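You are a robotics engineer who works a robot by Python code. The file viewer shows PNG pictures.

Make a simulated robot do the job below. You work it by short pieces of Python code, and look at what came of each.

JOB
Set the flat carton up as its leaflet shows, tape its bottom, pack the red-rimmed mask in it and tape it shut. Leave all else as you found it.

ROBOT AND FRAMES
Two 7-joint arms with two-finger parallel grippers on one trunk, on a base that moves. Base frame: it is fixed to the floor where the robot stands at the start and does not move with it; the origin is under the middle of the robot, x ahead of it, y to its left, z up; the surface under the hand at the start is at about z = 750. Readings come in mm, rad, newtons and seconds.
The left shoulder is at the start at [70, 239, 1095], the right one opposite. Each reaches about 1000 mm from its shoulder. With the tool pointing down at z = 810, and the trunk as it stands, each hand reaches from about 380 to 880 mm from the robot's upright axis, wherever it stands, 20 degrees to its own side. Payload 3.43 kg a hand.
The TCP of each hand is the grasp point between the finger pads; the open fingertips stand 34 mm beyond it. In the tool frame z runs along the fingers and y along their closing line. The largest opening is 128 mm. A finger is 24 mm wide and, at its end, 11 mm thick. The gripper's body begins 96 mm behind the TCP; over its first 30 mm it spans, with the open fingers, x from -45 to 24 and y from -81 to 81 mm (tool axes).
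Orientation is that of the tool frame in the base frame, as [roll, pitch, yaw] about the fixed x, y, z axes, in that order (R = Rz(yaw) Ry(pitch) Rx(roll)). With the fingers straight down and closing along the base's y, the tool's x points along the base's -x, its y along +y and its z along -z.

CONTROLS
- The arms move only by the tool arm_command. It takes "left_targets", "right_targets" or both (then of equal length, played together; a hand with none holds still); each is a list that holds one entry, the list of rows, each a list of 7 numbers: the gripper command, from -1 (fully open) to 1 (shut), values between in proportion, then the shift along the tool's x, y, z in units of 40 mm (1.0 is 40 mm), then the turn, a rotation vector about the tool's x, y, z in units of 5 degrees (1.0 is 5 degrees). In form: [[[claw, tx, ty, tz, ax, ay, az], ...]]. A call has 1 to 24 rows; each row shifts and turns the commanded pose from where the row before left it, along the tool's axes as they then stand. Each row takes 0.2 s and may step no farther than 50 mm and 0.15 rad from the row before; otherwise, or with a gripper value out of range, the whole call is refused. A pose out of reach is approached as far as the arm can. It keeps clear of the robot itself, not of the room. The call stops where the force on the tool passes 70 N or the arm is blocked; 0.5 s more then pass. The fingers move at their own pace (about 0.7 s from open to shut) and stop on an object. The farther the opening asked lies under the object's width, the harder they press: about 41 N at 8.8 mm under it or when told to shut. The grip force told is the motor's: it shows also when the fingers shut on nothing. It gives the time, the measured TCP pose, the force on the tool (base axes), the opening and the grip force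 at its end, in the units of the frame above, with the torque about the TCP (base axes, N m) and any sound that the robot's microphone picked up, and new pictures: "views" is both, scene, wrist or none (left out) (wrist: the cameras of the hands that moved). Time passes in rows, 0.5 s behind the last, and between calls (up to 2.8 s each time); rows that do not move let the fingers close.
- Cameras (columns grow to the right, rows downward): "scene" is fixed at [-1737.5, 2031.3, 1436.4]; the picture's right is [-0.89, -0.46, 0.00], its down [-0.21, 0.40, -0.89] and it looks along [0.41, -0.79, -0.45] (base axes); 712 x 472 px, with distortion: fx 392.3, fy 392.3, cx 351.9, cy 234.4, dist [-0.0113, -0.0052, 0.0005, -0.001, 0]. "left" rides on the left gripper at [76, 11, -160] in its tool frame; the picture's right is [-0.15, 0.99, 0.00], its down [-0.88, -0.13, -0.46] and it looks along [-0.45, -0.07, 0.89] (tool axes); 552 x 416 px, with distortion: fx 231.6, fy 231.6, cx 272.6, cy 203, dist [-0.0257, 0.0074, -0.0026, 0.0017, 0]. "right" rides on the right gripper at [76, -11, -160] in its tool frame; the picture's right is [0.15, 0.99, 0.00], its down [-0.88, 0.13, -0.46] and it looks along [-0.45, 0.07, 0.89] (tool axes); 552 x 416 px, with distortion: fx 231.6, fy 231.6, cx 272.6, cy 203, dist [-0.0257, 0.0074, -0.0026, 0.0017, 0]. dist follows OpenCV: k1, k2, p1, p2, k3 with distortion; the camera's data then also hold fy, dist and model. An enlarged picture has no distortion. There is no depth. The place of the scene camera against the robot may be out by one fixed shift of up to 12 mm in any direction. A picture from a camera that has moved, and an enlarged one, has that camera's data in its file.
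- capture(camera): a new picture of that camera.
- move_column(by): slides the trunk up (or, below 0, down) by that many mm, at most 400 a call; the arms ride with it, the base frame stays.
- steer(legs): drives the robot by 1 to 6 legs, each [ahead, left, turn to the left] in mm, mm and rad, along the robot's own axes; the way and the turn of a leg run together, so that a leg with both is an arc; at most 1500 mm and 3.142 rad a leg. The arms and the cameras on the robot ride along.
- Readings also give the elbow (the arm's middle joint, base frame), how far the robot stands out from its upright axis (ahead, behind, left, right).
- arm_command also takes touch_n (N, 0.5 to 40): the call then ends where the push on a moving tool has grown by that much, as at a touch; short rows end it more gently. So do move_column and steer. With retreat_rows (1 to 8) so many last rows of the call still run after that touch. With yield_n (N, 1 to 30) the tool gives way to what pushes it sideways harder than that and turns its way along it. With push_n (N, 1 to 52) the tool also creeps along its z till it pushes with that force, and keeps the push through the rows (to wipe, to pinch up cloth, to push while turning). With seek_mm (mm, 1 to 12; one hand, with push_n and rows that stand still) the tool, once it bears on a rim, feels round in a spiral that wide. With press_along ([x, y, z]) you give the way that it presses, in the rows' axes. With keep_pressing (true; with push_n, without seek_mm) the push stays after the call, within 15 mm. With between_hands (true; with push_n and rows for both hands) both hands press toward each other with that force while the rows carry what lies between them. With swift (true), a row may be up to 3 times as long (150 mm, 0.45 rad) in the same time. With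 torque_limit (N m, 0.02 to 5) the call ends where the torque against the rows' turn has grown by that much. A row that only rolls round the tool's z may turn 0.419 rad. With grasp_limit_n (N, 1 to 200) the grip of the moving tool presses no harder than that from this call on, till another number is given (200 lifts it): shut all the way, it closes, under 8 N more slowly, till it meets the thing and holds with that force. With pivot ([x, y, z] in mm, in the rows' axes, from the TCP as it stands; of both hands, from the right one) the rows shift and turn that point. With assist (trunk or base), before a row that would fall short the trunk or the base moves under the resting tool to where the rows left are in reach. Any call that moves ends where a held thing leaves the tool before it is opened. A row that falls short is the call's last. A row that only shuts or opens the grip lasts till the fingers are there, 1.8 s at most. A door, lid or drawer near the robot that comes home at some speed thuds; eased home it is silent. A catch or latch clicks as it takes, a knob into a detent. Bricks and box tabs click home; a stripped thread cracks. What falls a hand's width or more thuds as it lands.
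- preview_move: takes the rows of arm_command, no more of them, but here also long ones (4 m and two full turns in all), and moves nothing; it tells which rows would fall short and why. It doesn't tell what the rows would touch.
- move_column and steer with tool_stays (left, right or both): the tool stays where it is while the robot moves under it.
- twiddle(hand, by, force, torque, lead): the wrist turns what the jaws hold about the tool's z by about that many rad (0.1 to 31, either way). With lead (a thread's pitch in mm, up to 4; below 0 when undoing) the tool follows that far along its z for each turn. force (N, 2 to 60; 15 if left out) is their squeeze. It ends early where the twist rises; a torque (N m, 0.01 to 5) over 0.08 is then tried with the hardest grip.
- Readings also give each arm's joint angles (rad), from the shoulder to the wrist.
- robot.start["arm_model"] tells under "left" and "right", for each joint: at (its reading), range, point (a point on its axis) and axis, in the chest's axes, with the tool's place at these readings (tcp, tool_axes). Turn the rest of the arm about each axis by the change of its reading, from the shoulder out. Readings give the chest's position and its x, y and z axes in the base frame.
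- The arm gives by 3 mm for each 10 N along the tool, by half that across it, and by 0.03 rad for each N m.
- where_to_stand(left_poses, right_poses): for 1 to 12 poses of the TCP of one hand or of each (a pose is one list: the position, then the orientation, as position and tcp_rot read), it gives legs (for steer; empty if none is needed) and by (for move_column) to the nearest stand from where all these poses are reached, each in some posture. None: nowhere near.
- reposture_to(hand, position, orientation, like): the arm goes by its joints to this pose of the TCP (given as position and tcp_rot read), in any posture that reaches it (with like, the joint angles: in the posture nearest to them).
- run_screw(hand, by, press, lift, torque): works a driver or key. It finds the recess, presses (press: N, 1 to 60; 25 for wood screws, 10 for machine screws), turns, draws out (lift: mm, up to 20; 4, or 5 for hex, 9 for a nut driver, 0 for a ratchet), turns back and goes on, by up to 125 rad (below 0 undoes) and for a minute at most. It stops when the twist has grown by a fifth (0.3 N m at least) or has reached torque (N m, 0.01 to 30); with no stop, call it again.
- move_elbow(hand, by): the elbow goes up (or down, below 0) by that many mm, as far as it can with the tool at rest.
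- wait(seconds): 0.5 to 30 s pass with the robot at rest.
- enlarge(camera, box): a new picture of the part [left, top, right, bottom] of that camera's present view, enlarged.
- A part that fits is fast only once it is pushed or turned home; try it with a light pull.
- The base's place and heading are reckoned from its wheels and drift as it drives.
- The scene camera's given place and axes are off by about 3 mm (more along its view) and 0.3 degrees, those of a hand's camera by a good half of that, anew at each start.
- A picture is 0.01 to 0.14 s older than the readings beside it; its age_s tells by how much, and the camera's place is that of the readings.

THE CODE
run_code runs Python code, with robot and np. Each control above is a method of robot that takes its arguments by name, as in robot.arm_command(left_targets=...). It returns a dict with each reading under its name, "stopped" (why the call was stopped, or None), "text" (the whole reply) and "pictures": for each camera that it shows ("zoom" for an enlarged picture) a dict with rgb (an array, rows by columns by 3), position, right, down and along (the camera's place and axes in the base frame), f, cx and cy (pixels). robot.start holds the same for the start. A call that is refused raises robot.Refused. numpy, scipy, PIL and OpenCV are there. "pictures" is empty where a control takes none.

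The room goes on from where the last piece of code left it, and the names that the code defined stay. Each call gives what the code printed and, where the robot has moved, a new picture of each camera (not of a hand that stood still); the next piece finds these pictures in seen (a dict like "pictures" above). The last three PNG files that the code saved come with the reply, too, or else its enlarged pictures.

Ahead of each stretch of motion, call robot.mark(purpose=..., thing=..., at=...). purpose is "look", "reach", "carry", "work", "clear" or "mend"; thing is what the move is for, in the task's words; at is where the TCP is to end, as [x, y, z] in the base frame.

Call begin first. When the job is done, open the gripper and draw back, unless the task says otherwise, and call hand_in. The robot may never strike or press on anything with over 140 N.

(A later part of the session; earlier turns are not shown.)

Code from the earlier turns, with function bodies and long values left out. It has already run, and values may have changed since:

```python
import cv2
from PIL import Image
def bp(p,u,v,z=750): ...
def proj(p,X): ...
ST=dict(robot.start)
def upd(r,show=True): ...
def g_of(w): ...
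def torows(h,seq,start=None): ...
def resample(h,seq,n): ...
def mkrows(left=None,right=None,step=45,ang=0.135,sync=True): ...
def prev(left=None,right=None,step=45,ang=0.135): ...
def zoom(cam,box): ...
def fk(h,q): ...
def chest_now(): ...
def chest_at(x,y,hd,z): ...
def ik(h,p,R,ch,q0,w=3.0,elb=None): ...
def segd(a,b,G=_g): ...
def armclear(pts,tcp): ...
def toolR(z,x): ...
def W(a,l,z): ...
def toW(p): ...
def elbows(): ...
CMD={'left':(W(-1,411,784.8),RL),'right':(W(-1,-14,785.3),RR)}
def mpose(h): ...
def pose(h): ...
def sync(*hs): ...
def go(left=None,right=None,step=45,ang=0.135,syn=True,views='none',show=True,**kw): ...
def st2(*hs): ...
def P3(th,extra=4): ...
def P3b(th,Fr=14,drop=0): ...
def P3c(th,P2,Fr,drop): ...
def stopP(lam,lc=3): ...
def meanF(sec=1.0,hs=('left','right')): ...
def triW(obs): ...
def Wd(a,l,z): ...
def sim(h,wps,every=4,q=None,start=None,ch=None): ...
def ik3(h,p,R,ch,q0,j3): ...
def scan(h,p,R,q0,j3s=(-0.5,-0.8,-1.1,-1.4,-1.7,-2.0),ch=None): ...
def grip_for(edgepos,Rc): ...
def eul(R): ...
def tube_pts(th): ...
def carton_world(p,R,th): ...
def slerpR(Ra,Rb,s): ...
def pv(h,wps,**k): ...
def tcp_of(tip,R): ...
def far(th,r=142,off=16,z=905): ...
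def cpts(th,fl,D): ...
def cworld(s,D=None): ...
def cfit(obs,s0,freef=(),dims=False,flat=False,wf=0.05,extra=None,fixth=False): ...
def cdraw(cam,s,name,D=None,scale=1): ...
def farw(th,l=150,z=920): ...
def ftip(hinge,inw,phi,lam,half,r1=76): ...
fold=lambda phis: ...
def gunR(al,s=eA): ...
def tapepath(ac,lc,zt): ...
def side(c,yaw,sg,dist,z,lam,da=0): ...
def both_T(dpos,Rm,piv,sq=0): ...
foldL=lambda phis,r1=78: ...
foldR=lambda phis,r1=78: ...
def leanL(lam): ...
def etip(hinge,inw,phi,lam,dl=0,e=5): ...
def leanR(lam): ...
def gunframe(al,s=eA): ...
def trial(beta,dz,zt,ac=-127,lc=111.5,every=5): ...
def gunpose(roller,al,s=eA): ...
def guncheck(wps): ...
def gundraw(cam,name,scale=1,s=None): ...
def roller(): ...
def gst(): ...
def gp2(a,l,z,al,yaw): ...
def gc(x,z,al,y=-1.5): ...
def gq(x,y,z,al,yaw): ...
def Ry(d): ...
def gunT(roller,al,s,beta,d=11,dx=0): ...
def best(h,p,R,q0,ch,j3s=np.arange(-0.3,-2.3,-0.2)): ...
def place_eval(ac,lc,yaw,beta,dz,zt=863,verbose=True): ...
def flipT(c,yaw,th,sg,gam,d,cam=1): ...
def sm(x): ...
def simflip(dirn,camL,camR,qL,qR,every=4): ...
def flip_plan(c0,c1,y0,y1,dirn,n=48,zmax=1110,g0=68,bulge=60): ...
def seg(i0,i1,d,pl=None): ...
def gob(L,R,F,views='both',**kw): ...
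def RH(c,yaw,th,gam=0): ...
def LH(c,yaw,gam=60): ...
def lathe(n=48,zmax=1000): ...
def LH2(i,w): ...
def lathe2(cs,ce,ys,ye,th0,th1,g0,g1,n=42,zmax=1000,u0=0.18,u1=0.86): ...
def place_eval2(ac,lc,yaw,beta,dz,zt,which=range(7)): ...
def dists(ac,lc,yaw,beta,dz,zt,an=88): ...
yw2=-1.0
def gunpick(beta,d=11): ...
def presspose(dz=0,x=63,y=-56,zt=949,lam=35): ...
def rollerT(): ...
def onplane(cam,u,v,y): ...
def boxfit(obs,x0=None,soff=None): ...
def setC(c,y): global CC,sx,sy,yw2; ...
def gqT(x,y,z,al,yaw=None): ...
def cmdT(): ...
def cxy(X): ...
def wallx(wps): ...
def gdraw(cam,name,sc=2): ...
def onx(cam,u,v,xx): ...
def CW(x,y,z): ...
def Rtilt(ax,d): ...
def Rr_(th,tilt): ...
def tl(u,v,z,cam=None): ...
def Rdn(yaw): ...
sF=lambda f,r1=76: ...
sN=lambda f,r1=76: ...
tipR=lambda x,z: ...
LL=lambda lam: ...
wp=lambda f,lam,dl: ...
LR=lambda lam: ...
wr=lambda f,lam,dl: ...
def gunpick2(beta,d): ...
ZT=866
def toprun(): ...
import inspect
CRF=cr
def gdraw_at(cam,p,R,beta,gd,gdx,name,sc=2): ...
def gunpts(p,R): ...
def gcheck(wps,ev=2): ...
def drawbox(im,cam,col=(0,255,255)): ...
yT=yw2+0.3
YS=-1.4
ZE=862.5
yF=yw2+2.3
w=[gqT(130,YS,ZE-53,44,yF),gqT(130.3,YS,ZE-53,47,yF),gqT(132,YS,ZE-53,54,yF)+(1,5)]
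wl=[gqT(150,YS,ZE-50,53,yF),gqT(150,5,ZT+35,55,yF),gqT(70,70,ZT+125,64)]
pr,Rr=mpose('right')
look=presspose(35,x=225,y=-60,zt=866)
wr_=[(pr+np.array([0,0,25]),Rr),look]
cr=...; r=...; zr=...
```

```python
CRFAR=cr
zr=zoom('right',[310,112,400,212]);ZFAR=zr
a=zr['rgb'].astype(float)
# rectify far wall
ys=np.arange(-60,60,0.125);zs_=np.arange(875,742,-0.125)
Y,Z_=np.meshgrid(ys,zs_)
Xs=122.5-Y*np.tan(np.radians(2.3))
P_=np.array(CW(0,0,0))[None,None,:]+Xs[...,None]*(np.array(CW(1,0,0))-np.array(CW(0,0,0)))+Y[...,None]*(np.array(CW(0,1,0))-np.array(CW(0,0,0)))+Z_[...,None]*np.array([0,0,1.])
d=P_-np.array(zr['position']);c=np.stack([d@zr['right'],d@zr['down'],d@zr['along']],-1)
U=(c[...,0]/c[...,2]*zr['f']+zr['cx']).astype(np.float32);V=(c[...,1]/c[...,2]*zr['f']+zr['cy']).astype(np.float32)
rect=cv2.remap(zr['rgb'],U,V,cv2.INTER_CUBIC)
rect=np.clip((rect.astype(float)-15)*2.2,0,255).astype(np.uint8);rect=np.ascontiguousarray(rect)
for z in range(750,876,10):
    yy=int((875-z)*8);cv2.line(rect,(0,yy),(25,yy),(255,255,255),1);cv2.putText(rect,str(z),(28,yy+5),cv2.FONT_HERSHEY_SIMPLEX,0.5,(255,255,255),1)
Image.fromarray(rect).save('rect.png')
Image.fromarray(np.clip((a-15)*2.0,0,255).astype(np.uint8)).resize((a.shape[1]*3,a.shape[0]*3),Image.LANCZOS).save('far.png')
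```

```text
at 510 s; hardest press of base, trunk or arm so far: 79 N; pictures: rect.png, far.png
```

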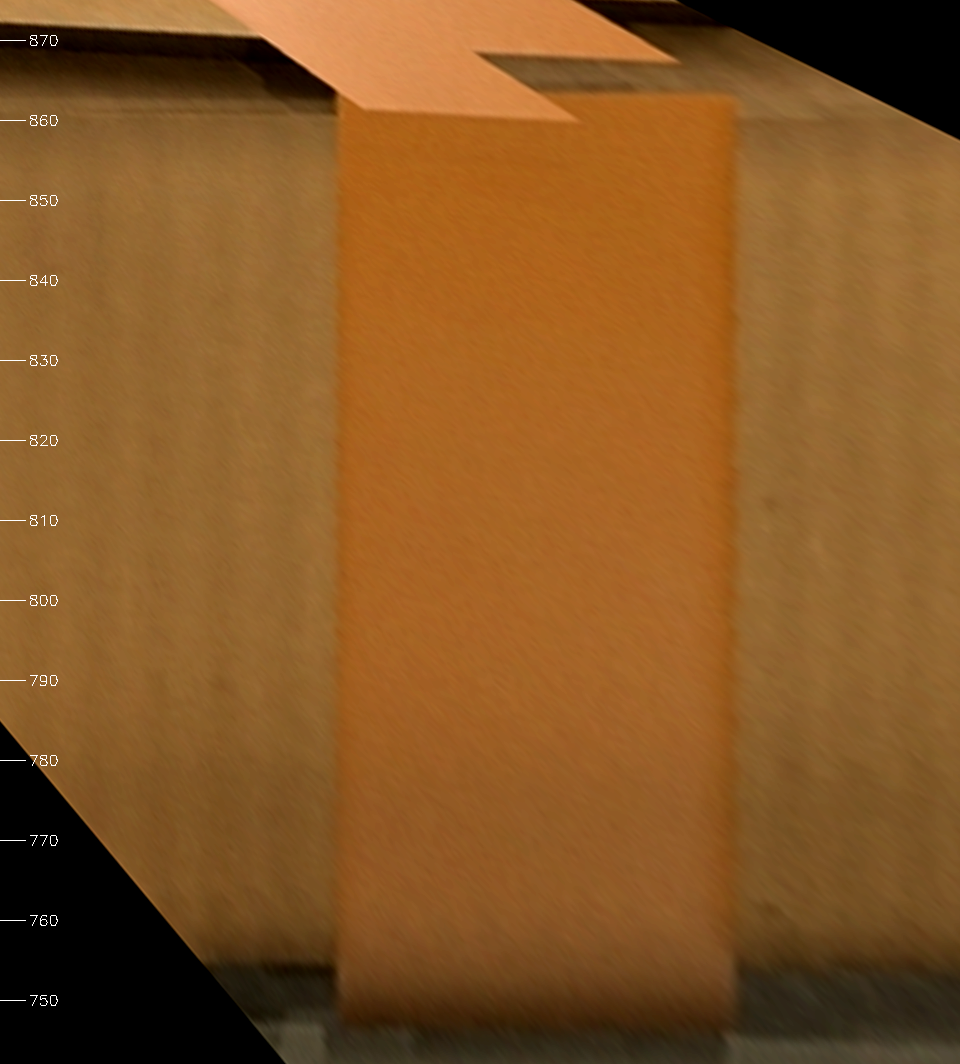

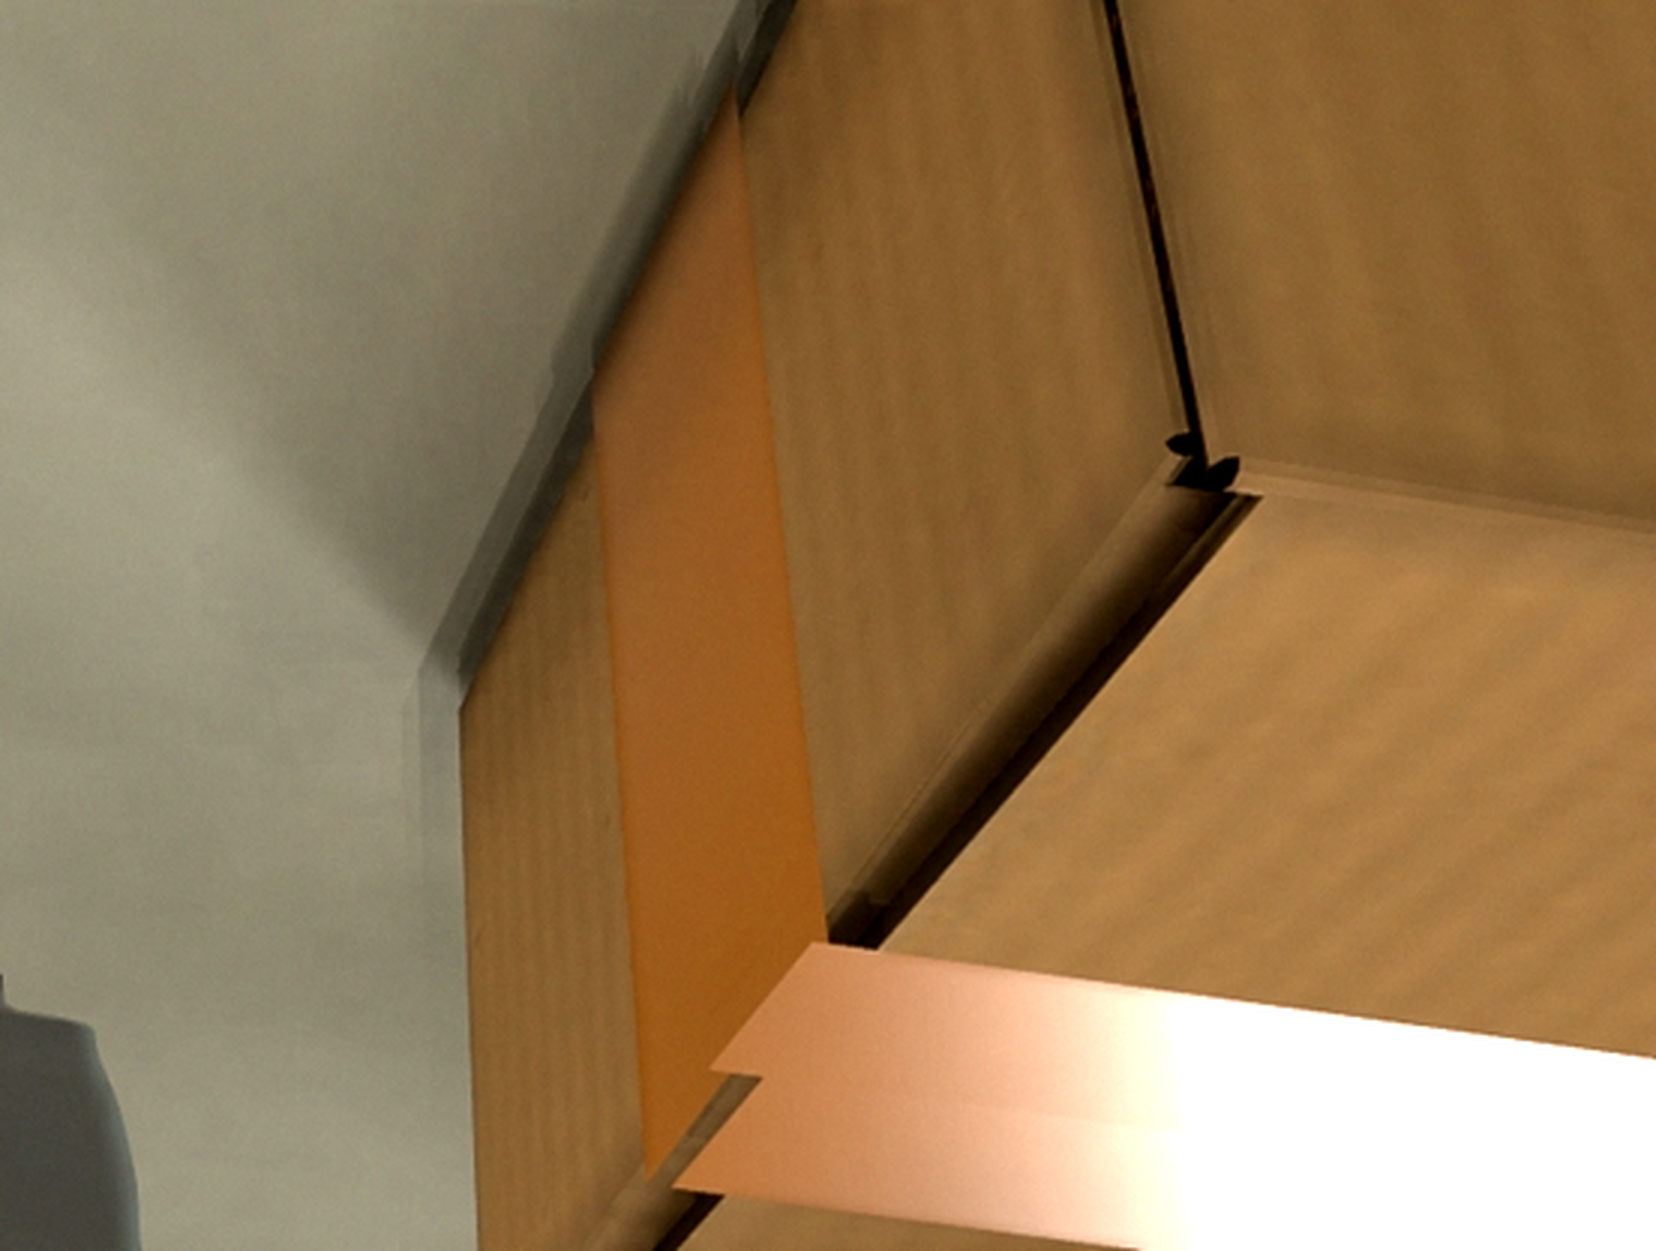

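```python
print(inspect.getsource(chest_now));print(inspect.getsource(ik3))
cp,cR=chest_now();print(cp)
for nm,(u,v) in dict(tc=(1010,80),te=(973,200)).items(): print(nm,cxy(bp(CRF,u/2,v/2,750)))
keys=[('near',gqT(-125,YS,ZT-58,86,yw2+2)),('ntop',gqT(-105,YS,ZT+5,80)),('mid',gqT(20,YS,ZT+5,72)),('end',gqT(108,YS,ZT+3,44)),('out',gqT(139,YS,ZT+3,37,yF)),('d12',gqT(130,YS,ZE-12,33,yF)),('d32',gqT(130,YS,ZE-32,33,yF)),('d50',gqT(130,YS,ZE-50,36,yF)),('d67',gqT(130,YS,ZE-67,38,yF)),('cut',gqT(132,YS,ZE-53,54,yF))]
print(wallx([k[1] for k in keys]))
for dz in (0,-30,-50):
    print('dz',dz)
    ch=(cp+np.array([0,0,dz]),cR)
    for nm,(p,R) in keys:
        out=[]
        for j3 in((-2.1,) if nm in('near','ntop') else(-1.0,-1.4,-1.7)):
            q0=np.array([1.05,0.78,-2.1,2.3,2.1,0.37,1.83]) if nm in('near','ntop') else np.array([0.94,0.42,j3,0.9,2.4,-1.1,2.2])
            res=ik3('left',p,R,ch,q0,j3)
            q,e,ea,pts=res[:4]
            out.append((j3,round(float(q[3]),2),round(float(e),1),armclear(pts,p)[:2]))
        print('  ',nm,out)
```

```text
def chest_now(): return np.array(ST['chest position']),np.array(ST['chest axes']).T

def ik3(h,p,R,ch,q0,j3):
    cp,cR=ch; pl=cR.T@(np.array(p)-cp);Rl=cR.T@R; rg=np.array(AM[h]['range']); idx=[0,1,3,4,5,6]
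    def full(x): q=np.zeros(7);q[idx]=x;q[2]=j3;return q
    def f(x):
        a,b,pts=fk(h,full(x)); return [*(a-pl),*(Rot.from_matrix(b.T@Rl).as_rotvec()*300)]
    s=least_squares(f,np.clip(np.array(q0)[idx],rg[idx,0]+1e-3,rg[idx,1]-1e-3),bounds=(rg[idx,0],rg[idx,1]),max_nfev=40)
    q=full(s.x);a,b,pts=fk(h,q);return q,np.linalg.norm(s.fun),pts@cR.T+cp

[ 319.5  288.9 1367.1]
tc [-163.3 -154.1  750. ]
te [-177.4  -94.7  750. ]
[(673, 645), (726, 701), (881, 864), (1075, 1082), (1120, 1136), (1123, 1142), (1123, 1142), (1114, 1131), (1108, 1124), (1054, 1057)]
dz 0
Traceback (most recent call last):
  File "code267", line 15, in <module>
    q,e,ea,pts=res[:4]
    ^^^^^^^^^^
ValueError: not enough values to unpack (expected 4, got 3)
at 510 s; hardest press of base, trunk or arm so far: 79 N; pictures: none, as the robot has not moved
```

```python
for dz in (0,-30,-50):
    print('dz',dz)
    ch=(cp+np.array([0,0,dz]),cR)
    for nm,(p,R) in keys:
        out=[]
        for j3 in((-2.1,) if nm in('near','ntop') else(-1.0,-1.4,-1.7)):
            q0=np.array([1.05,0.78,-2.1,2.3,2.1,0.37,1.83]) if nm in('near','ntop') else np.array([0.94,0.42,j3,0.9,2.4,-1.1,2.2])
            q,e,pts=ik3('left',p,R,ch,q0,j3)
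            out.append((j3,round(float(q[3]),2),round(float(e),1),armclear(pts,p)[:2]))
        print('  ',nm,out)
```

```text
dz 0
   near [(-2.1, 2.3, 0.0, (180, 123))]
   ntop [(-2.1, 2.32, 0.0, (249, 142))]
   mid [(-1.0, 1.89, 0.0, (104, 97)), (-1.4, 1.89, 0.0, (166, 135)), (-1.7, 1.89, 0.6, (220, 149))]
   end [(-1.0, 0.96, 0.0, (118, 118)), (-1.4, 0.96, 0.0, (168, 166)), (-1.7, 1.11, 50.9, (232, 223))]
   out [(-1.0, 0.49, 0.0, (147, 146)), (-1.4, 0.49, 0.0, (169, 167)), (-1.7, 0.84, 68.9, (227, 223))]
   d12 [(-1.0, 0.17, 5.5, (167, 164)), (-1.4, 0.17, 5.5, (167, 164)), (-1.7, 0.73, 75.6, (210, 206))]
   d32 [(-1.0, 0.17, 12.8, (158, 153)), (-1.4, 0.17, 12.8, (158, 153)), (-1.7, 0.66, 77.7, (198, 193))]
   d50 [(-1.0, 0.17, 9.7, (152, 147)), (-1.4, 0.17, 9.7, (152, 147)), (-1.7, 0.68, 74.6, (192, 186))]
   d67 [(-1.0, 0.17, 9.6, (146, 140)), (-1.4, 0.17, 9.6, (146, 140)), (-1.7, 0.68, 73.3, (185, 178))]
   cut [(-1.0, 1.0, 0.0, (97, 93)), (-1.4, 1.0, 0.0, (146, 140)), (-1.7, 1.14, 47.5, (210, 196))]
dz -30
   near [(-2.1, 2.37, 0.0, (168, 118))]
   ntop [(-2.1, 2.38, 0.0, (241, 141))]
   mid [(-1.0, 1.93, 0.0, (86, 84)), (-1.4, 1.93, 0.0, (152, 133)), (-1.7, 1.93, 0.0, (208, 147))]
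   end [(-1.0, 1.04, 0.0, (100, 100)), (-1.4, 1.04, 0.0, (155, 155)), (-1.7, 1.17, 48.8, (220, 215))]
   out [(-1.0, 0.65, 0.0, (122, 122)), (-1.4, 0.65, 0.0, (155, 155)), (-1.7, 0.92, 66.3, (216, 214))]
   d12 [(-1.0, 0.43, 0.0, (123, 123)), (-1.4, 0.43, 0.0, (141, 140)), (-1.7, 0.83, 72.8, (199, 198))]
   d32 [(-1.0, 0.17, 1.9, (144, 143)), (-1.4, 0.17, 1.9, (144, 143)), (-1.7, 0.77, 74.6, (188, 186))]
   d50 [(-1.0, 0.31, 0.0, (120, 119)), (-1.4, 0.31, 0.0, (129, 128)), (-1.7, 0.79, 71.3, (182, 179))]
   d67 [(-1.0, 0.33, 0.0, (111, 110)), (-1.4, 0.33, 0.0, (121, 120)), (-1.7, 0.79, 69.8, (175, 171))]
   cut [(-1.0, 1.08, 0.0, (77, 76)), (-1.4, 1.08, 0.0, (133, 131)), (-1.7, 1.2, 44.1, (197, 188))]
dz -50
   near [(-2.1, 2.41, 0.0, (161, 115))]
   ntop [(-2.1, 2.42, 0.0, (237, 141))]
   mid [(-1.0, 1.96, 0.0, (74, 73)), (-1.4, 1.96, 0.0, (144, 131)), (-1.7, 1.96, 0.0, (201, 146))]
   end [(-1.0, 1.09, 0.0, (89, 89)), (-1.4, 1.09, 0.0, (147, 147)), (-1.7, 1.21, 47.6, (211, 209))]
   out [(-1.0, 0.73, 0.0, (108, 108)), (-1.4, 0.73, 0.0, (146, 146)), (-1.7, 0.97, 64.8, (207, 208))]
   d12 [(-1.0, 0.56, 0.0, (104, 104)), (-1.4, 0.56, 0.0, (131, 131)), (-1.7, 0.89, 71.1, (192, 192))]
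   d32 [(-1.0, 0.43, 0.0, (104, 104)), (-1.4, 0.43, 0.0, (122, 122)), (-1.7, 0.83, 72.8, (180, 180))]
   d50 [(-1.0, 0.51, 0.0, (92, 92)), (-1.4, 0.51, 0.0, (116, 115)), (-1.7, 0.85, 69.3, (174, 173))]
   d67 [(-1.0, 0.52, 0.0, (84, 84)), (-1.4, 0.52, 0.0, (109, 108)), (-1.7, 0.86, 67.7, (168, 166))]
   cut [(-1.0, 1.13, 0.0, (65, 65)), (-1.4, 1.13, 0.0, (124, 124)), (-1.7, 1.24, 42.0, (189, 183))]
at 510 s; hardest press of base, trunk or arm so far: 79 N; pictures: none, as the robot has not moved
```

```python
back=[gqT(-60,45,ZT+95,70),gqT(-152,8,ZT+25,77),gqT(-148,-2.5,ZT-25,82,yw2+1.5),gqT(-140,-2.5,ZT-58,86,yw2+2)]
sim('left',back,every=1)
ch=chest_now()
for nm,(p,R) in [('b0',back[0]),('b1',back[1]),('b3',back[3])]:
    q0=np.array(ST['left_joint angles'])
    for j3 in(-1.0,-1.2,-1.4,-1.6,-1.8,-2.0):
        q,e,pts=ik3('left',p,R,ch,q0,j3);q0=q
        print(nm,j3,q.round(2).tolist(),round(float(e),1),toW(pts[3]),armclear(pts,p))
far_=[gqT(108,YS,ZT+3.5,45,yT),gqT(125,YS,ZT+4,42,yw2+1),gqT(140,YS,ZT+3,40,yw2+2),gqT(139,YS,ZE-6,40,yF),gqT(129.5,YS,ZE-11,40,yF),gqT(129.5,YS,ZE-14,40,yF),gqT(140,YS,ZE-19,40.5,yF),gqT(140,YS,ZE-36,40.5,yF),gqT(130,YS,ZE-41,40.5,yF),gqT(130,YS,ZE-67,41,yF)]
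for p,R in far_:
    q,e,pts=ik3('left',p,R,ch,np.array([0.94,0.42,-1,0.9,2.4,-1.1,2.2]),-1.0);print(toW(p),round(float(q[3]),2),round(float(e),1),armclear(pts,p))
print(wallx(far_))
```

```text
0 [ -86.8  177.1 1175.5] [0.88, 0.86, -1.0, 1.89, 2.26, -0.77, 2.47] 0.0 0.0 elbW [-319.7  648.9 1192.4] wr [ -85.7  407.3 1227.4] (176, 176, 249)
1 [-123.6  167.2 1169.2] [0.85, 0.9, -1.02, 2.01, 2.2, -0.68, 2.49] 0.0 0.0 elbW [-334.5  660.1 1191.7] wr [-123.8  397.3 1221.7] (176, 176, 227)
2 [-160.4  157.3 1163. ] [0.83, 0.94, -1.07, 2.13, 2.11, -0.59, 2.54] 0.0 0.0 elbW [-346.9  669.4 1192.5] wr [-162.   387.3 1216. ] (179, 179, 208)
3 [-197.1  147.5 1156.7] [0.82, 0.96, -1.12, 2.24, 2.0, -0.49, 2.6] 0.0 0.0 elbW [-356.4  676.8 1194.5] wr [-200.1  377.3 1210.3] (182, 182, 196)
4 [-225.1  135.4 1139.9] [0.8, 0.97, -1.19, 2.3, 1.85, -0.41, 2.67] 0.0 0.0 elbW [-361.1  676.6 1188.6] wr [-229.7  365.1 1194.1] (178, 177, 181)
5 [-253.1  123.4 1123.2] [0.76, 0.95, -1.24, 2.36, 1.63, -0.36, 2.79] 0.0 0.0 elbW [-366.6  673.6 1177.1] wr [-259.4  352.9 1177.9] (168, 167, 171)
6 [-281.1  111.3 1106.5] [0.66, 0.93, -1.22, 2.4, 1.38, -0.36, 2.93] 0.0 0.0 elbW [-381.   666.  1151.2] wr [-289.   340.7 1161.6] (150, 150, 168)
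7 [-309.1   99.3 1089.7] [0.51, 0.88, -1.16, 2.44, 1.18, -0.42, 3.0] 0.0 0.0 elbW [-406.2  653.9 1116.1] wr [-318.7  328.5 1145.2] (137, 137, 172)
8 [-315.4   93.4 1064.9] [0.44, 0.86, -1.17, 2.41, 1.09, -0.4, 2.97] 0.0 0.0 elbW [-420.4  647.4 1100.1] wr [-330.4  322.1 1121. ] (138, 138, 165)
9 [-321.7   87.4 1040.1] [0.38, 0.83, -1.18, 2.38, 1.01, -0.37, 2.93] 0.0 0.0 elbW [-434.8  640.7 1085.3] wr [-342.1  315.6 1096.5] (144, 144, 162)
10 [-327.5   86.3 1006.2] [0.34, 0.83, -1.23, 2.32, 0.95, -0.3, 2.83] 0.0 0.0 elbW [-446.8  638.6 1077.9] wr [-353.9  313.8 1063.1] (151, 149, 156)
b0 -1.0 [0.72, 0.93, -1.0, 2.24, 1.93, -0.56, 2.66] 0.0 [-365.3  669.9 1172.3] (164, 164, 196)
b0 -1.2 [0.87, 0.98, -1.2, 2.24, 2.05, -0.45, 2.56] 0.0 [-351.   679.9 1207.7] (194, 192, 196)
b0 -1.4 [1.03, 1.0, -1.4, 2.24, 2.21, -0.36, 2.42] 0.0 [-337.4  684.9 1240.5] (224, 196, 196)
b0 -1.6 [1.19, 1.01, -1.6, 2.24, 2.45, -0.28, 2.19] 0.0 [-324.   685.8 1272.1] (255, 197, 196)
b0 -1.8 [1.35, 1.0, -1.8, 2.24, 2.83, -0.23, 1.83] 0.0 [-310.3  683.1 1303.7] (287, 197, 196)
b0 -2.0 [1.55, 0.97, -2.0, 2.29, 2.86, -0.15, 1.85] 27.0 [-296.   677.4 1350.2] (334, 219, 215)
b1 -1.0 [0.39, 0.84, -1.0, 2.44, 1.25, -0.52, 2.92] 0.0 [-430.4  642.8 1089.8] (142, 142, 172)
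b1 -1.2 [0.54, 0.89, -1.2, 2.44, 1.18, -0.39, 3.0] 1.7 [-400.4  656.4 1123.2] (138, 138, 170)
b1 -1.4 [0.71, 0.93, -1.4, 2.41, 1.2, -0.26, 3.0] 9.1 [-373.6  664.9 1156.3] (152, 152, 162)
b1 -1.6 [0.88, 0.94, -1.6, 2.39, 1.23, -0.14, 3.0] 15.6 [-347.9  667.8 1188.4] (175, 152, 156)
b1 -1.8 [1.04, 0.93, -1.8, 2.38, 1.25, -0.02, 3.0] 21.6 [-322.6  665.8 1220.5] (204, 148, 150)
b1 -2.0 [1.19, 0.88, -2.0, 2.44, 2.44, 0.2, 1.83] 0.0 [-291.   650.2 1245.8] (229, 168, 172)
b3 -1.0 [0.17, 0.77, -1.0, 2.32, 1.14, -0.45, 2.6] 0.0 [-491.6  622.3 1048.1] (178, 152, 156)
b3 -1.2 [0.32, 0.82, -1.2, 2.32, 0.98, -0.32, 2.79] 0.0 [-452.7  637.1 1073.9] (154, 149, 156)
b3 -1.4 [0.48, 0.86, -1.4, 2.31, 0.82, -0.2, 3.0] 5.5 [-415.5  645.4 1100.5] (135, 135, 150)
b3 -1.6 [0.66, 0.87, -1.6, 2.26, 0.87, -0.06, 3.0] 21.1 [-378.6  649.6 1130.8] (134, 122, 133)
b3 -1.8 [0.8, 0.85, -1.8, 2.32, 2.56, 0.2, 1.33] 0.0 [-346.6  641.  1148.3] (138, 128, 156)
b3 -2.0 [0.96, 0.81, -2.0, 2.32, 2.19, 0.3, 1.73] 0.0 [-310.9  630.2 1174.6] (158, 128, 156)
[  53.3  126.  1031.3] 1.0 0.0 (117, 117, 308)
[  78.2  130.  1025.5] 0.81 0.0 (128, 128, 329)
[  98.   134.3 1020.1] 0.63 0.0 (140, 139, 345)
[  96.9  134.9 1007.6] 0.6 0.0 (136, 135, 341)
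[  87.4  134.  1002.6] 0.67 0.0 (127, 125, 331)
[ 87.4 134.  999.6] 0.66 0.0 (126, 125, 331)
[ 96.5 134.8 995.7] 0.54 0.0 (135, 133, 340)
[ 96.5 134.8 978.7] 0.4 0.0 (138, 135, 339)
[ 86.6 133.8 973.7] 0.52 0.0 (124, 120, 330)
[ 85.3 133.6 948.8] 0.26 0.0 (136, 131, 329)
[(1071, 1078), (1095, 1105), (1112, 1126), (1110, 1125), (1101, 1116), (1101, 1116), (1110, 1124), (1110, 1124), (1100, 1114), (1098, 1112)]
at 510 s; hardest press of base, trunk or arm so far: 79 N; pictures: none, as the robot has not moved
```

```python
p,R=mpose('left')
for j3 in(-1.35,-1.5):
    q,e,pts=ik3('left',p,R,ch,np.array(ST['left_joint angles']),j3);print(j3,q.round(2),e,toW(pts[3]))
    sim('left',back,every=2,q=q)
gcheck(back,1)
```

```text
-1.35 [ 1.2  0.9 -1.4  1.8  2.6 -0.7  2.2] 4.771273485684419e-13 [-288.2  652.7 1259.3]
0 [ -86.8  177.1 1175.5] [1.14, 0.93, -1.37, 1.89, 2.56, -0.63, 2.21] 0.0 0.0 elbW [-302.8  664.8 1257.5] wr [ -85.7  407.3 1227.4] (241, 236, 249)
2 [-160.4  157.3 1163. ] [1.13, 0.99, -1.46, 2.13, 2.45, -0.42, 2.24] 0.0 0.0 elbW [-323.5  681.3 1258.7] wr [-162.   387.3 1216. ] (242, 210, 208)
4 [-225.1  135.4 1139.9] [1.16, 1.0, -1.65, 2.3, 2.28, -0.19, 2.27] 0.0 0.0 elbW [-324.1  682.7 1261.7] wr [-229.7  365.1 1194.1] (245, 181, 181)
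6 [-281.1  111.3 1106.5] [1.26, 0.91, -1.97, 2.4, 2.21, 0.1, 2.16] 0.0 0.0 elbW [-294.1  661.3 1269.2] wr [-289.   340.7 1161.6] (253, 167, 168)
8 [-315.4   93.4 1064.9] [1.21, 0.82, -2.13, 2.41, 2.19, 0.31, 1.99] 0.0 0.0 elbW [-274.3  632.7 1242.6] wr [-330.4  322.1 1121. ] (227, 157, 165)
10 [-327.5   86.3 1006.2] [1.07, 0.77, -2.15, 2.32, 2.05, 0.4, 1.9] 0.0 0.0 elbW [-283.8  617.2 1195.1] wr [-353.9  313.8 1063.1] (179, 129, 156)
-1.5 [ 1.3  0.9 -1.5  1.8  2.7 -0.7  2.1] 2.376004127352827e-13 [-282.2  654.9 1284. ]
0 [ -86.8  177.1 1175.5] [1.25, 0.94, -1.52, 1.89, 2.7, -0.59, 2.09] 0.0 0.0 elbW [-296.1  666.5 1281.6] wr [ -85.7  407.3 1227.4] (265, 248, 249)
2 [-160.4  157.3 1163. ] [1.23, 0.99, -1.59, 2.13, 2.61, -0.38, 2.09] 0.0 0.0 elbW [-315.5  681.7 1280.2] wr [-162.   387.3 1216. ] (263, 211, 208)
4 [-225.1  135.4 1139.9] [1.23, 0.99, -1.74, 2.3, 2.49, -0.16, 2.07] 0.0 0.0 elbW [-316.9  681.5 1275.5] wr [-229.8  365.1 1194.1] (259, 181, 181)
6 [-281.1  111.3 1106.5] [1.23, 0.92, -1.93, 2.4, 2.4, 0.08, 1.97] 0.0 0.0 elbW [-299.1  663.4 1262.3] wr [-289.1  340.7 1161.6] (246, 167, 168)
8 [-315.4   93.4 1064.9] [1.15, 0.84, -2.04, 2.41, 2.33, 0.26, 1.84] 0.0 0.0 elbW [-288.6  640.2 1228. ] wr [-330.4  322.1 1121. ] (211, 156, 165)
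10 [-327.5   86.3 1006.2] [0.98, 0.8, -2.03, 2.32, 2.16, 0.32, 1.77] 0.0 0.0 elbW [-305.9  628.1 1178.4] wr [-353.9  313.8 1063.1] (162, 128, 156)
[ -86.8  177.1 1175.5] leaflet 221 box 105 minz 971.0 mina -205.0 maxX 898.0
[-123.6  167.2 1169.2] leaflet 223 box 97 minz 963.0 mina -240.0 maxX 857.0
[-160.4  157.3 1163. ] leaflet 228 box 90 minz 956.0 mina -275.0 maxX 817.0
[-197.1  147.5 1156.7] leaflet 231 box 83 minz 949.0 mina -309.0 maxX 777.0
[-225.1  135.4 1139.9] leaflet 238 box 65 minz 931.0 mina -335.0 maxX 744.0
[-253.1  123.4 1123.2] leaflet 245 box 48 minz 913.0 mina -360.0 maxX 710.0
[-281.1  111.3 1106.5] leaflet 253 box 31 minz 896.0 mina -385.0 maxX 677.0
[-309.1   99.3 1089.7] leaflet 261 box 29 minz 879.0 mina -411.0 maxX 644.0
[-315.4   93.4 1064.9] leaflet 263 box 18 minz 854.0 mina -414.0 maxX 632.0
[-321.7   87.4 1040.1] leaflet 265 box 16 minz 829.0 mina -417.0 maxX 630.0
[-327.5   86.3 1006.2] leaflet 262 box 8 minz 796.0 mina -418.0 maxX 637.0
at 510 s; hardest press of base, trunk or arm so far: 79 N; pictures: none, as the robot has not moved
```

```python
robot.mark(purpose='mend',thing='tape on the carton top (a whole strip after the early cut)',at=[float(v) for v in back[-1][0]])
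r=robot.move_elbow(hand='left',by=75);upd(r,False)
CMD['left']=(mpose('left')[0],CMD['left'][1]);sync('right');st2('left')
r=go(left=back[:2],right=[presspose(26,x=120,y=-58,zt=866),presspose(18,zt=866),presspose(1,zt=866)],step=35,ang=0.1)
if not r['bad']:
    R=CMD['right'][1]
    r=go(right=[(None,None,1,5)],push_n=17,keep_pressing=True,press_along=[float(v) for v in R.T@np.array([0,0,-1.])])
print(rollerT(),cmdT())
cr=robot.capture(camera='right')['pictures']['right']
im=np.ascontiguousarray(cr['rgb']).copy();drawbox(im,cr);c2=dict(cr);c2['rgb']=im;gdraw(c2,'gr.png')
zs=zoom('scene',[150,108,180,132]);im=np.ascontiguousarray(zs['rgb']).copy();drawbox(im,zs);z2=dict(zs);z2['rgb']=im;gdraw(z2,'gs.png',2)
```

```text
t 511.2
l W [ -50.3  187.6 1182.3] err [0. 0. 0.] aerr 0.3 Fw [-0.1  0.1 -5. ] Tw [0.11, -0.23, -0.02] w 22.0 gf 41.0
   q [1.222, 0.902, -1.429, 1.775, 2.665, -0.7, 2.162] elbW [-290.4  655.8 1275.6] leaf (259, 256, 276)
t 513.7
l W [-309.2   99.2 1090.3] err [-0.1 -0.1  0.6] aerr 0.3 Fw [ 0.5  0.6 -3.8] Tw [0.07, -0.16, 0.03] w 22.0 gf 41.0
   q [1.363, 0.799, -2.225, 2.449, 2.112, 0.333, 2.178] elbW [-260.3  631.  1285.3] leaf (273, 176, 179)
r W [-99.9  27.8 901.7] err [-1.5  3.  -0. ] aerr 0.2 Fw [-0.3  0.1  0. ] Tw [0.03, 0.03, 0.03] w 0.2 gf 31.8
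   q [0.752, 0.597, -1.091, 1.684, 1.37, -1.168, -0.866] elbW [-319.7 -357.  1113.7] leaf (715, 536, 401)
hardest press of base, trunk or arm so far: 79 N
stops so far: 1
t 514.8
r W [-99.2  26.1 898. ] err [0. 0. 0.] aerr 0.0 Fw [-4.  -3.2 19.1] Tw [0.11, 0.15, 0.03] w 0.2 gf 32.1
   q [0.747, 0.592, -1.087, 1.667, 1.379, -1.159, -0.887] elbW [-323.8 -352.5 1106.4] leaf (716, 537, 403)
hardest press of base, trunk or arm so far: 79 N
stops so far: 1
(array([-154.6,    9.5,  890.9]), 77.1) [-152.    8.  891.]
at 515 s; hardest press of base, trunk or arm so far: 79 N; pictures: scene, right, left, gr.png, gs.png
```

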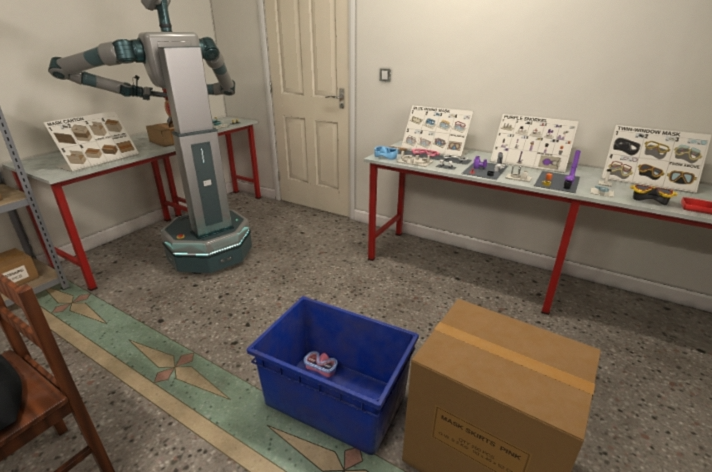

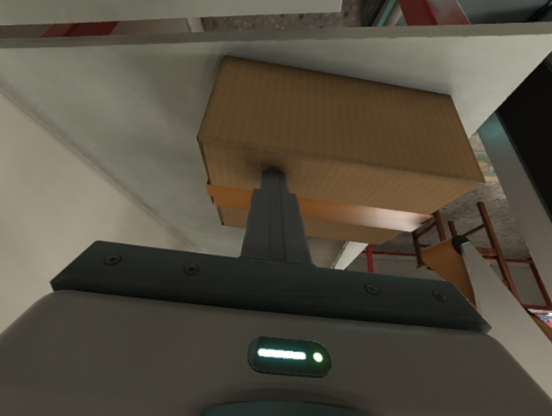

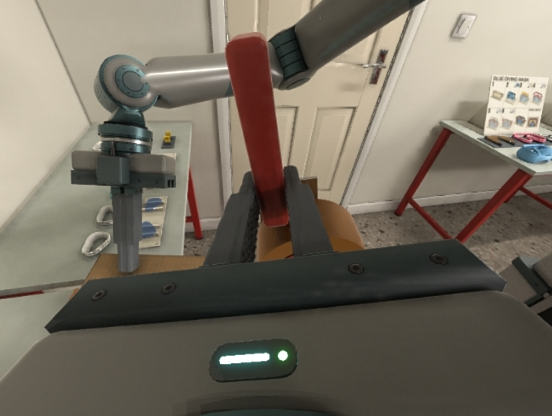

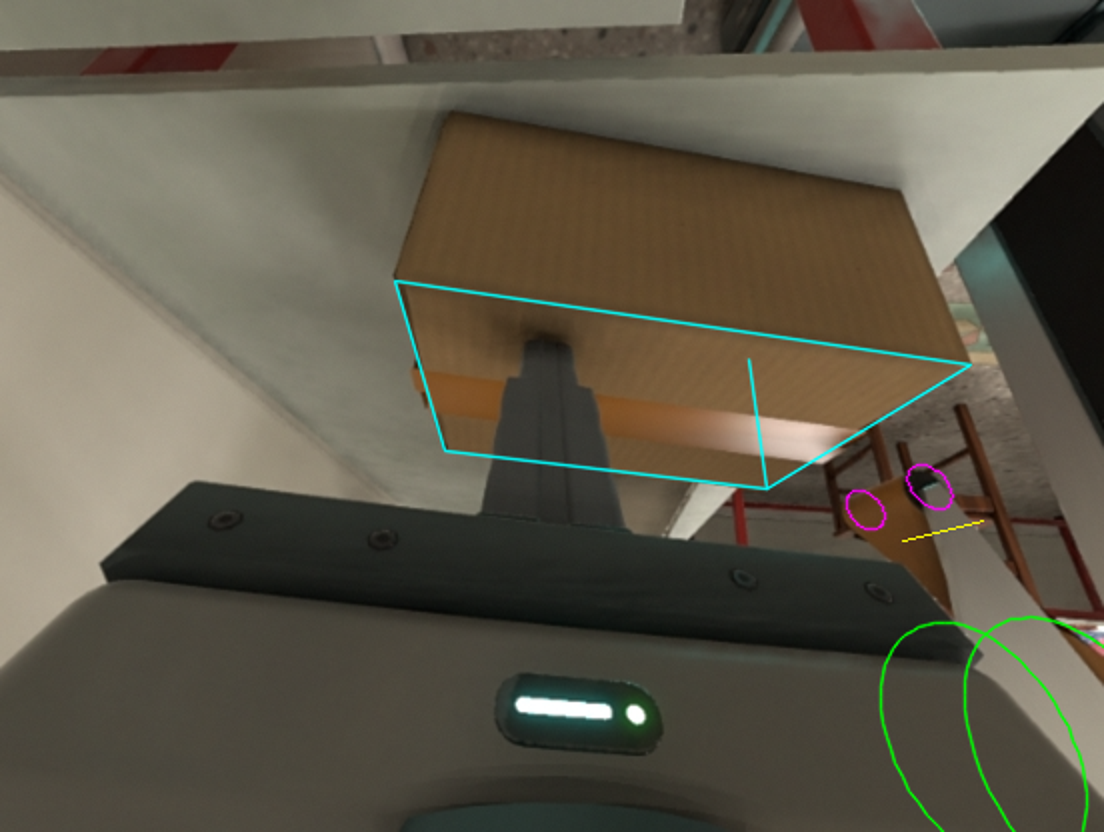

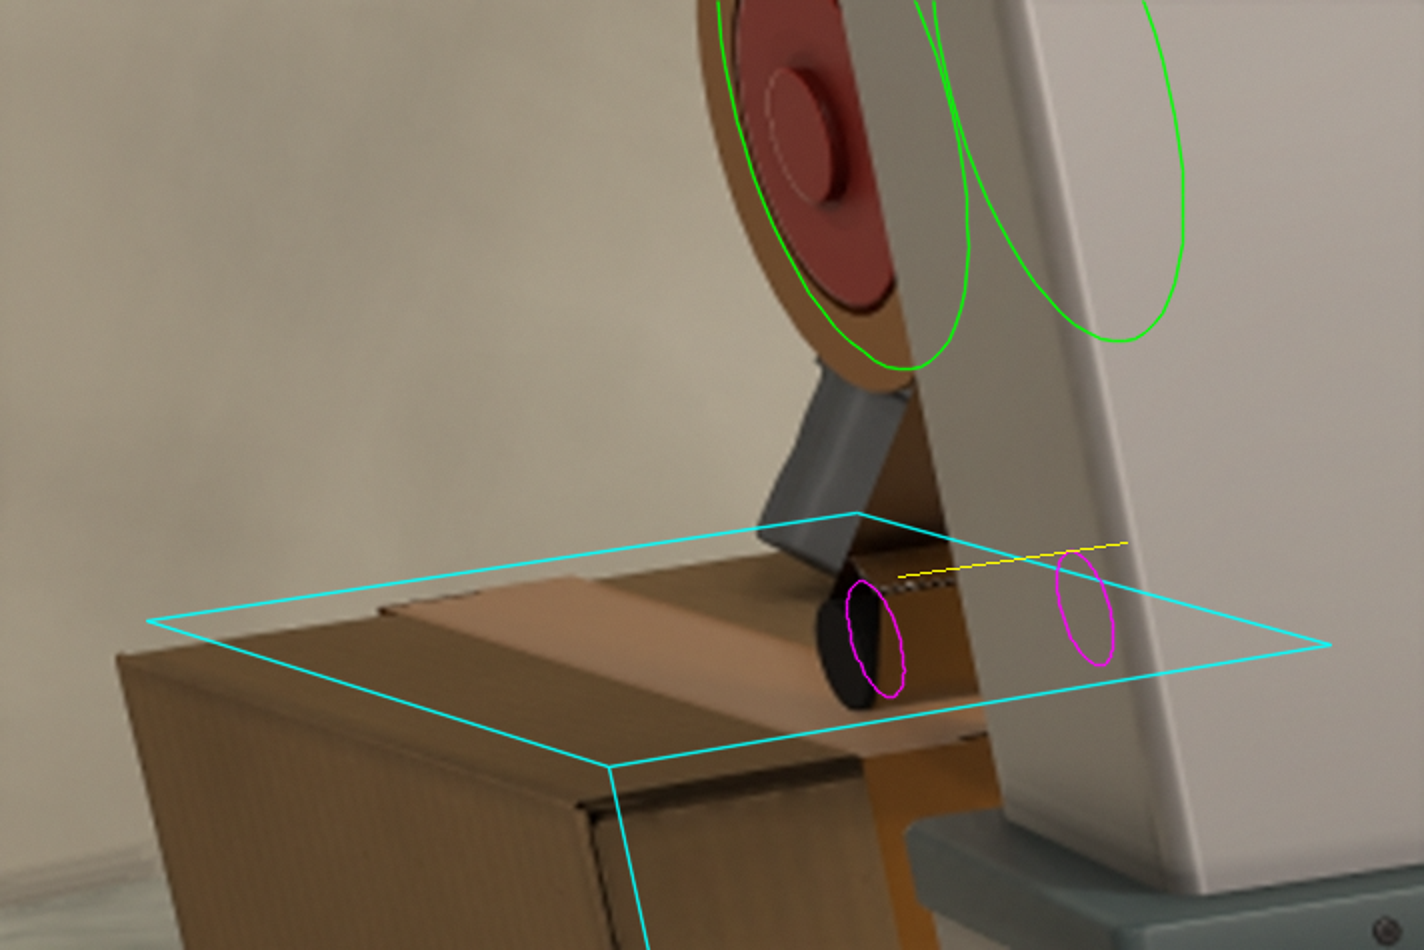

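```python
YS=-2.5
w=[gqT(-150,YS,ZT-25,82,yw2+1.5),gqT(-143,YS,ZT-59,86,yw2+2),gqT(-126,YS,ZT-59,86,yw2+2)+(1,4),gqT(-126,YS,ZT-59,86,yw2+2)+(1,1)]
robot.mark(purpose='mend',thing='tape on the carton top (a whole strip after the early cut)',at=[float(v) for v in gqT(108,YS,ZT+3.5,45,yT)[0]])
r=go(left=w,step=22,ang=0.07)
print(rollerT(),cmdT());st2('right')
```

```text
t 517.2
l W [-317.5   85.3 1004.9] err [-3.9 -2.3 -0.3] aerr 1.2 Fw [-2.7 -0.7 -3.6] Tw [-0.04, 0.53, -0.01] w 22.0 gf 41.3
   q [1.124, 0.749, -2.185, 2.302, 1.998, 0.4, 2.007] elbW [-273.8  612.3 1208.1] leaf (193, 128, 150)
hardest press of base, trunk or arm so far: 79 N
stops so far: 1
(array([-133.9,   -3.6,  806.3]), 84.9) [-126.    -2.5  807. ]
t 517.2
r W [-99.2  26.2 898. ] err [0.1 0.1 0. ] aerr 0.2 Fw [-2.5 -0.9 15.9] Tw [0.12, 0.14, 0.02] w 0.2 gf 31.7
   q [0.75, 0.593, -1.087, 1.67, 1.379, -1.162, -0.881] elbW [-322.7 -353.  1107.4] leaf (714, 536, 403)
at 517 s; hardest press of base, trunk or arm so far: 79 N; pictures: scene, left
```

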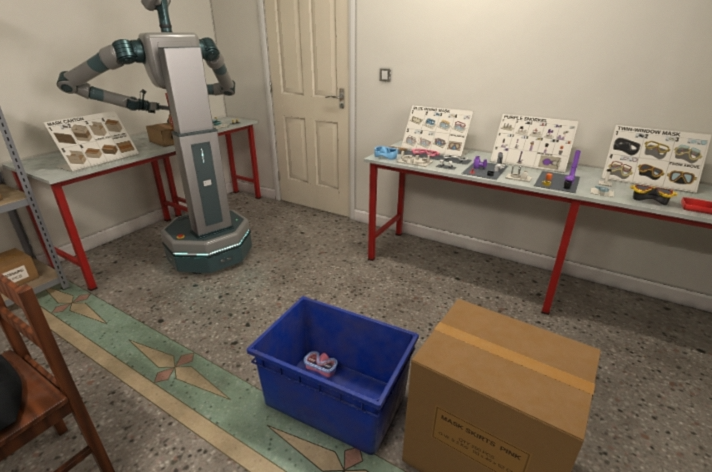

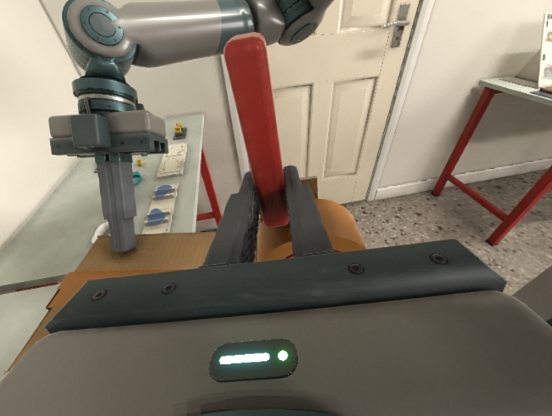

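```python
YS=-1.0
r=go(left=[gqT(-126,YS,ZT-55.5,86,yw2+2),gqT(-123.5,YS,ZT-55,86,yw2+2),gqT(-123.5,YS,ZT-55,86,yw2+2)+(1,1)],step=5)
print(rollerT(),cmdT())
```

```text
t 518.0
l W [-316.3   88.8 1009.3] err [-5.1 -0.6  0.1] aerr 1.5 Fw [-4.4 -0.5 -3.6] Tw [0.0, 0.76, -0.01] w 22.0 gf 41.3
   q [1.133, 0.756, -2.182, 2.307, 2.005, 0.389, 2.014] elbW [-273.2  616.8 1212.1] leaf (197, 129, 149)
heard: rip
hardest press of base, trunk or arm so far: 79 N
stops so far: 1
(array([-133.7,    0.2,  810.6]), 84.5) [-123.5   -1.   811. ]
at 518 s; hardest press of base, trunk or arm so far: 79 N; pictures: scene, left
```

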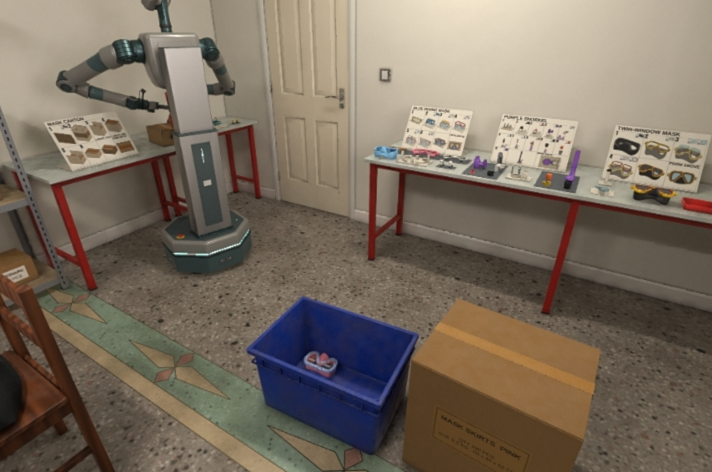

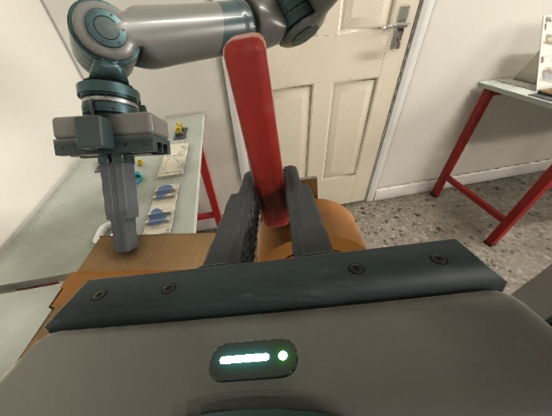

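```python
YS=-2.2
w=[gqT(-125,YS,ZT-10,84,yw2+2),gqT(-125.5,YS,ZT+3,83,yw2+1.8),gqT(-124,YS,ZT+11.5,82,yw2+1.4),gqT(-111,YS,ZT+11.5,81,yw2+0.8),gqT(-106,YS,ZT+6,80,yw2+0.4)+(1,2),gqT(-90,YS,ZT+6,80,yT)]
r=go(left=w,step=8)
print(rollerT(),cmdT());st2('right')
if not r['bad'] and 'snap' not in r['text'] and ST['left_gripper_width']<23 and -1<ST['left_contact_force'][2]<10:
    r=go(left=[gqT(-60,YS,ZT+6,79,yT),gqT(20,YS,ZT+5.5,72,yT)],step=12)
    print(rollerT(),cmdT());st2('right')
cr=robot.capture(camera='right')['pictures']['right']
im=np.ascontiguousarray(cr['rgb']).copy();drawbox(im,cr);c2=dict(cr);c2['rgb']=im;gdraw(c2,'gr.png')
```

```text
t 522.1
l W [-258.5   95.3 1073.2] err [-1.7  1.1  2.1] aerr 0.2 Fw [-1.1 -0.5  3.9] Tw [-0.12, 0.04, 0.0] w 21.9 gf 41.4
   q [1.216, 0.84, -1.974, 2.304, 2.042, 0.136, 2.234] elbW [-279.2  638.7 1247.1] leaf (235, 143, 147)
heard: rip
hardest press of base, trunk or arm so far: 79 N
stops so far: 1
(array([-91.8,  -1.4, 874.1]), 79.9) [-90.   -2.2 872. ]
t 522.1
r W [-98.1  26.7 898.6] err [1.1 0.6 0.6] aerr 0.2 Fw [-1.5 -0.2 17.9] Tw [0.15, 0.09, 0.03] w 0.2 gf 32.0
   q [0.749, 0.593, -1.086, 1.67, 1.379, -1.161, -0.883] elbW [-322.7 -353.  1107.4] leaf (714, 535, 403)
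t 525.2
l W [-123.4  107.  1071.9] err [-3.6 -0.8  3.5] aerr 0.5 Fw [-0.3 -0.   3.1] Tw [-0.05, 0.22, 0.0] w 21.9 gf 41.0
   q [0.902, 0.789, -1.337, 1.904, 2.285, -0.457, 2.166] elbW [-305.6  622.7 1172.6] leaf (158, 134, 162)
heard: rip, rip
hardest press of base, trunk or arm so far: 79 N
stops so far: 1
(array([ 14.8,  -3.1, 875.3]), 71.6) [ 20.   -2.2 871.5]
t 525.2
r W [-98.1  26.7 898.6] err [1.1 0.6 0.6] aerr 0.2 Fw [-1.8 -1.1 16.6] Tw [0.12, 0.07, 0.02] w 0.2 gf 31.9
   q [0.749, 0.593, -1.086, 1.67, 1.377, -1.161, -0.881] elbW [-322.7 -353.  1107.4] leaf (714, 536, 403)
at 525 s; hardest press of base, trunk or arm so far: 79 N; pictures: scene, left, gr.png
```

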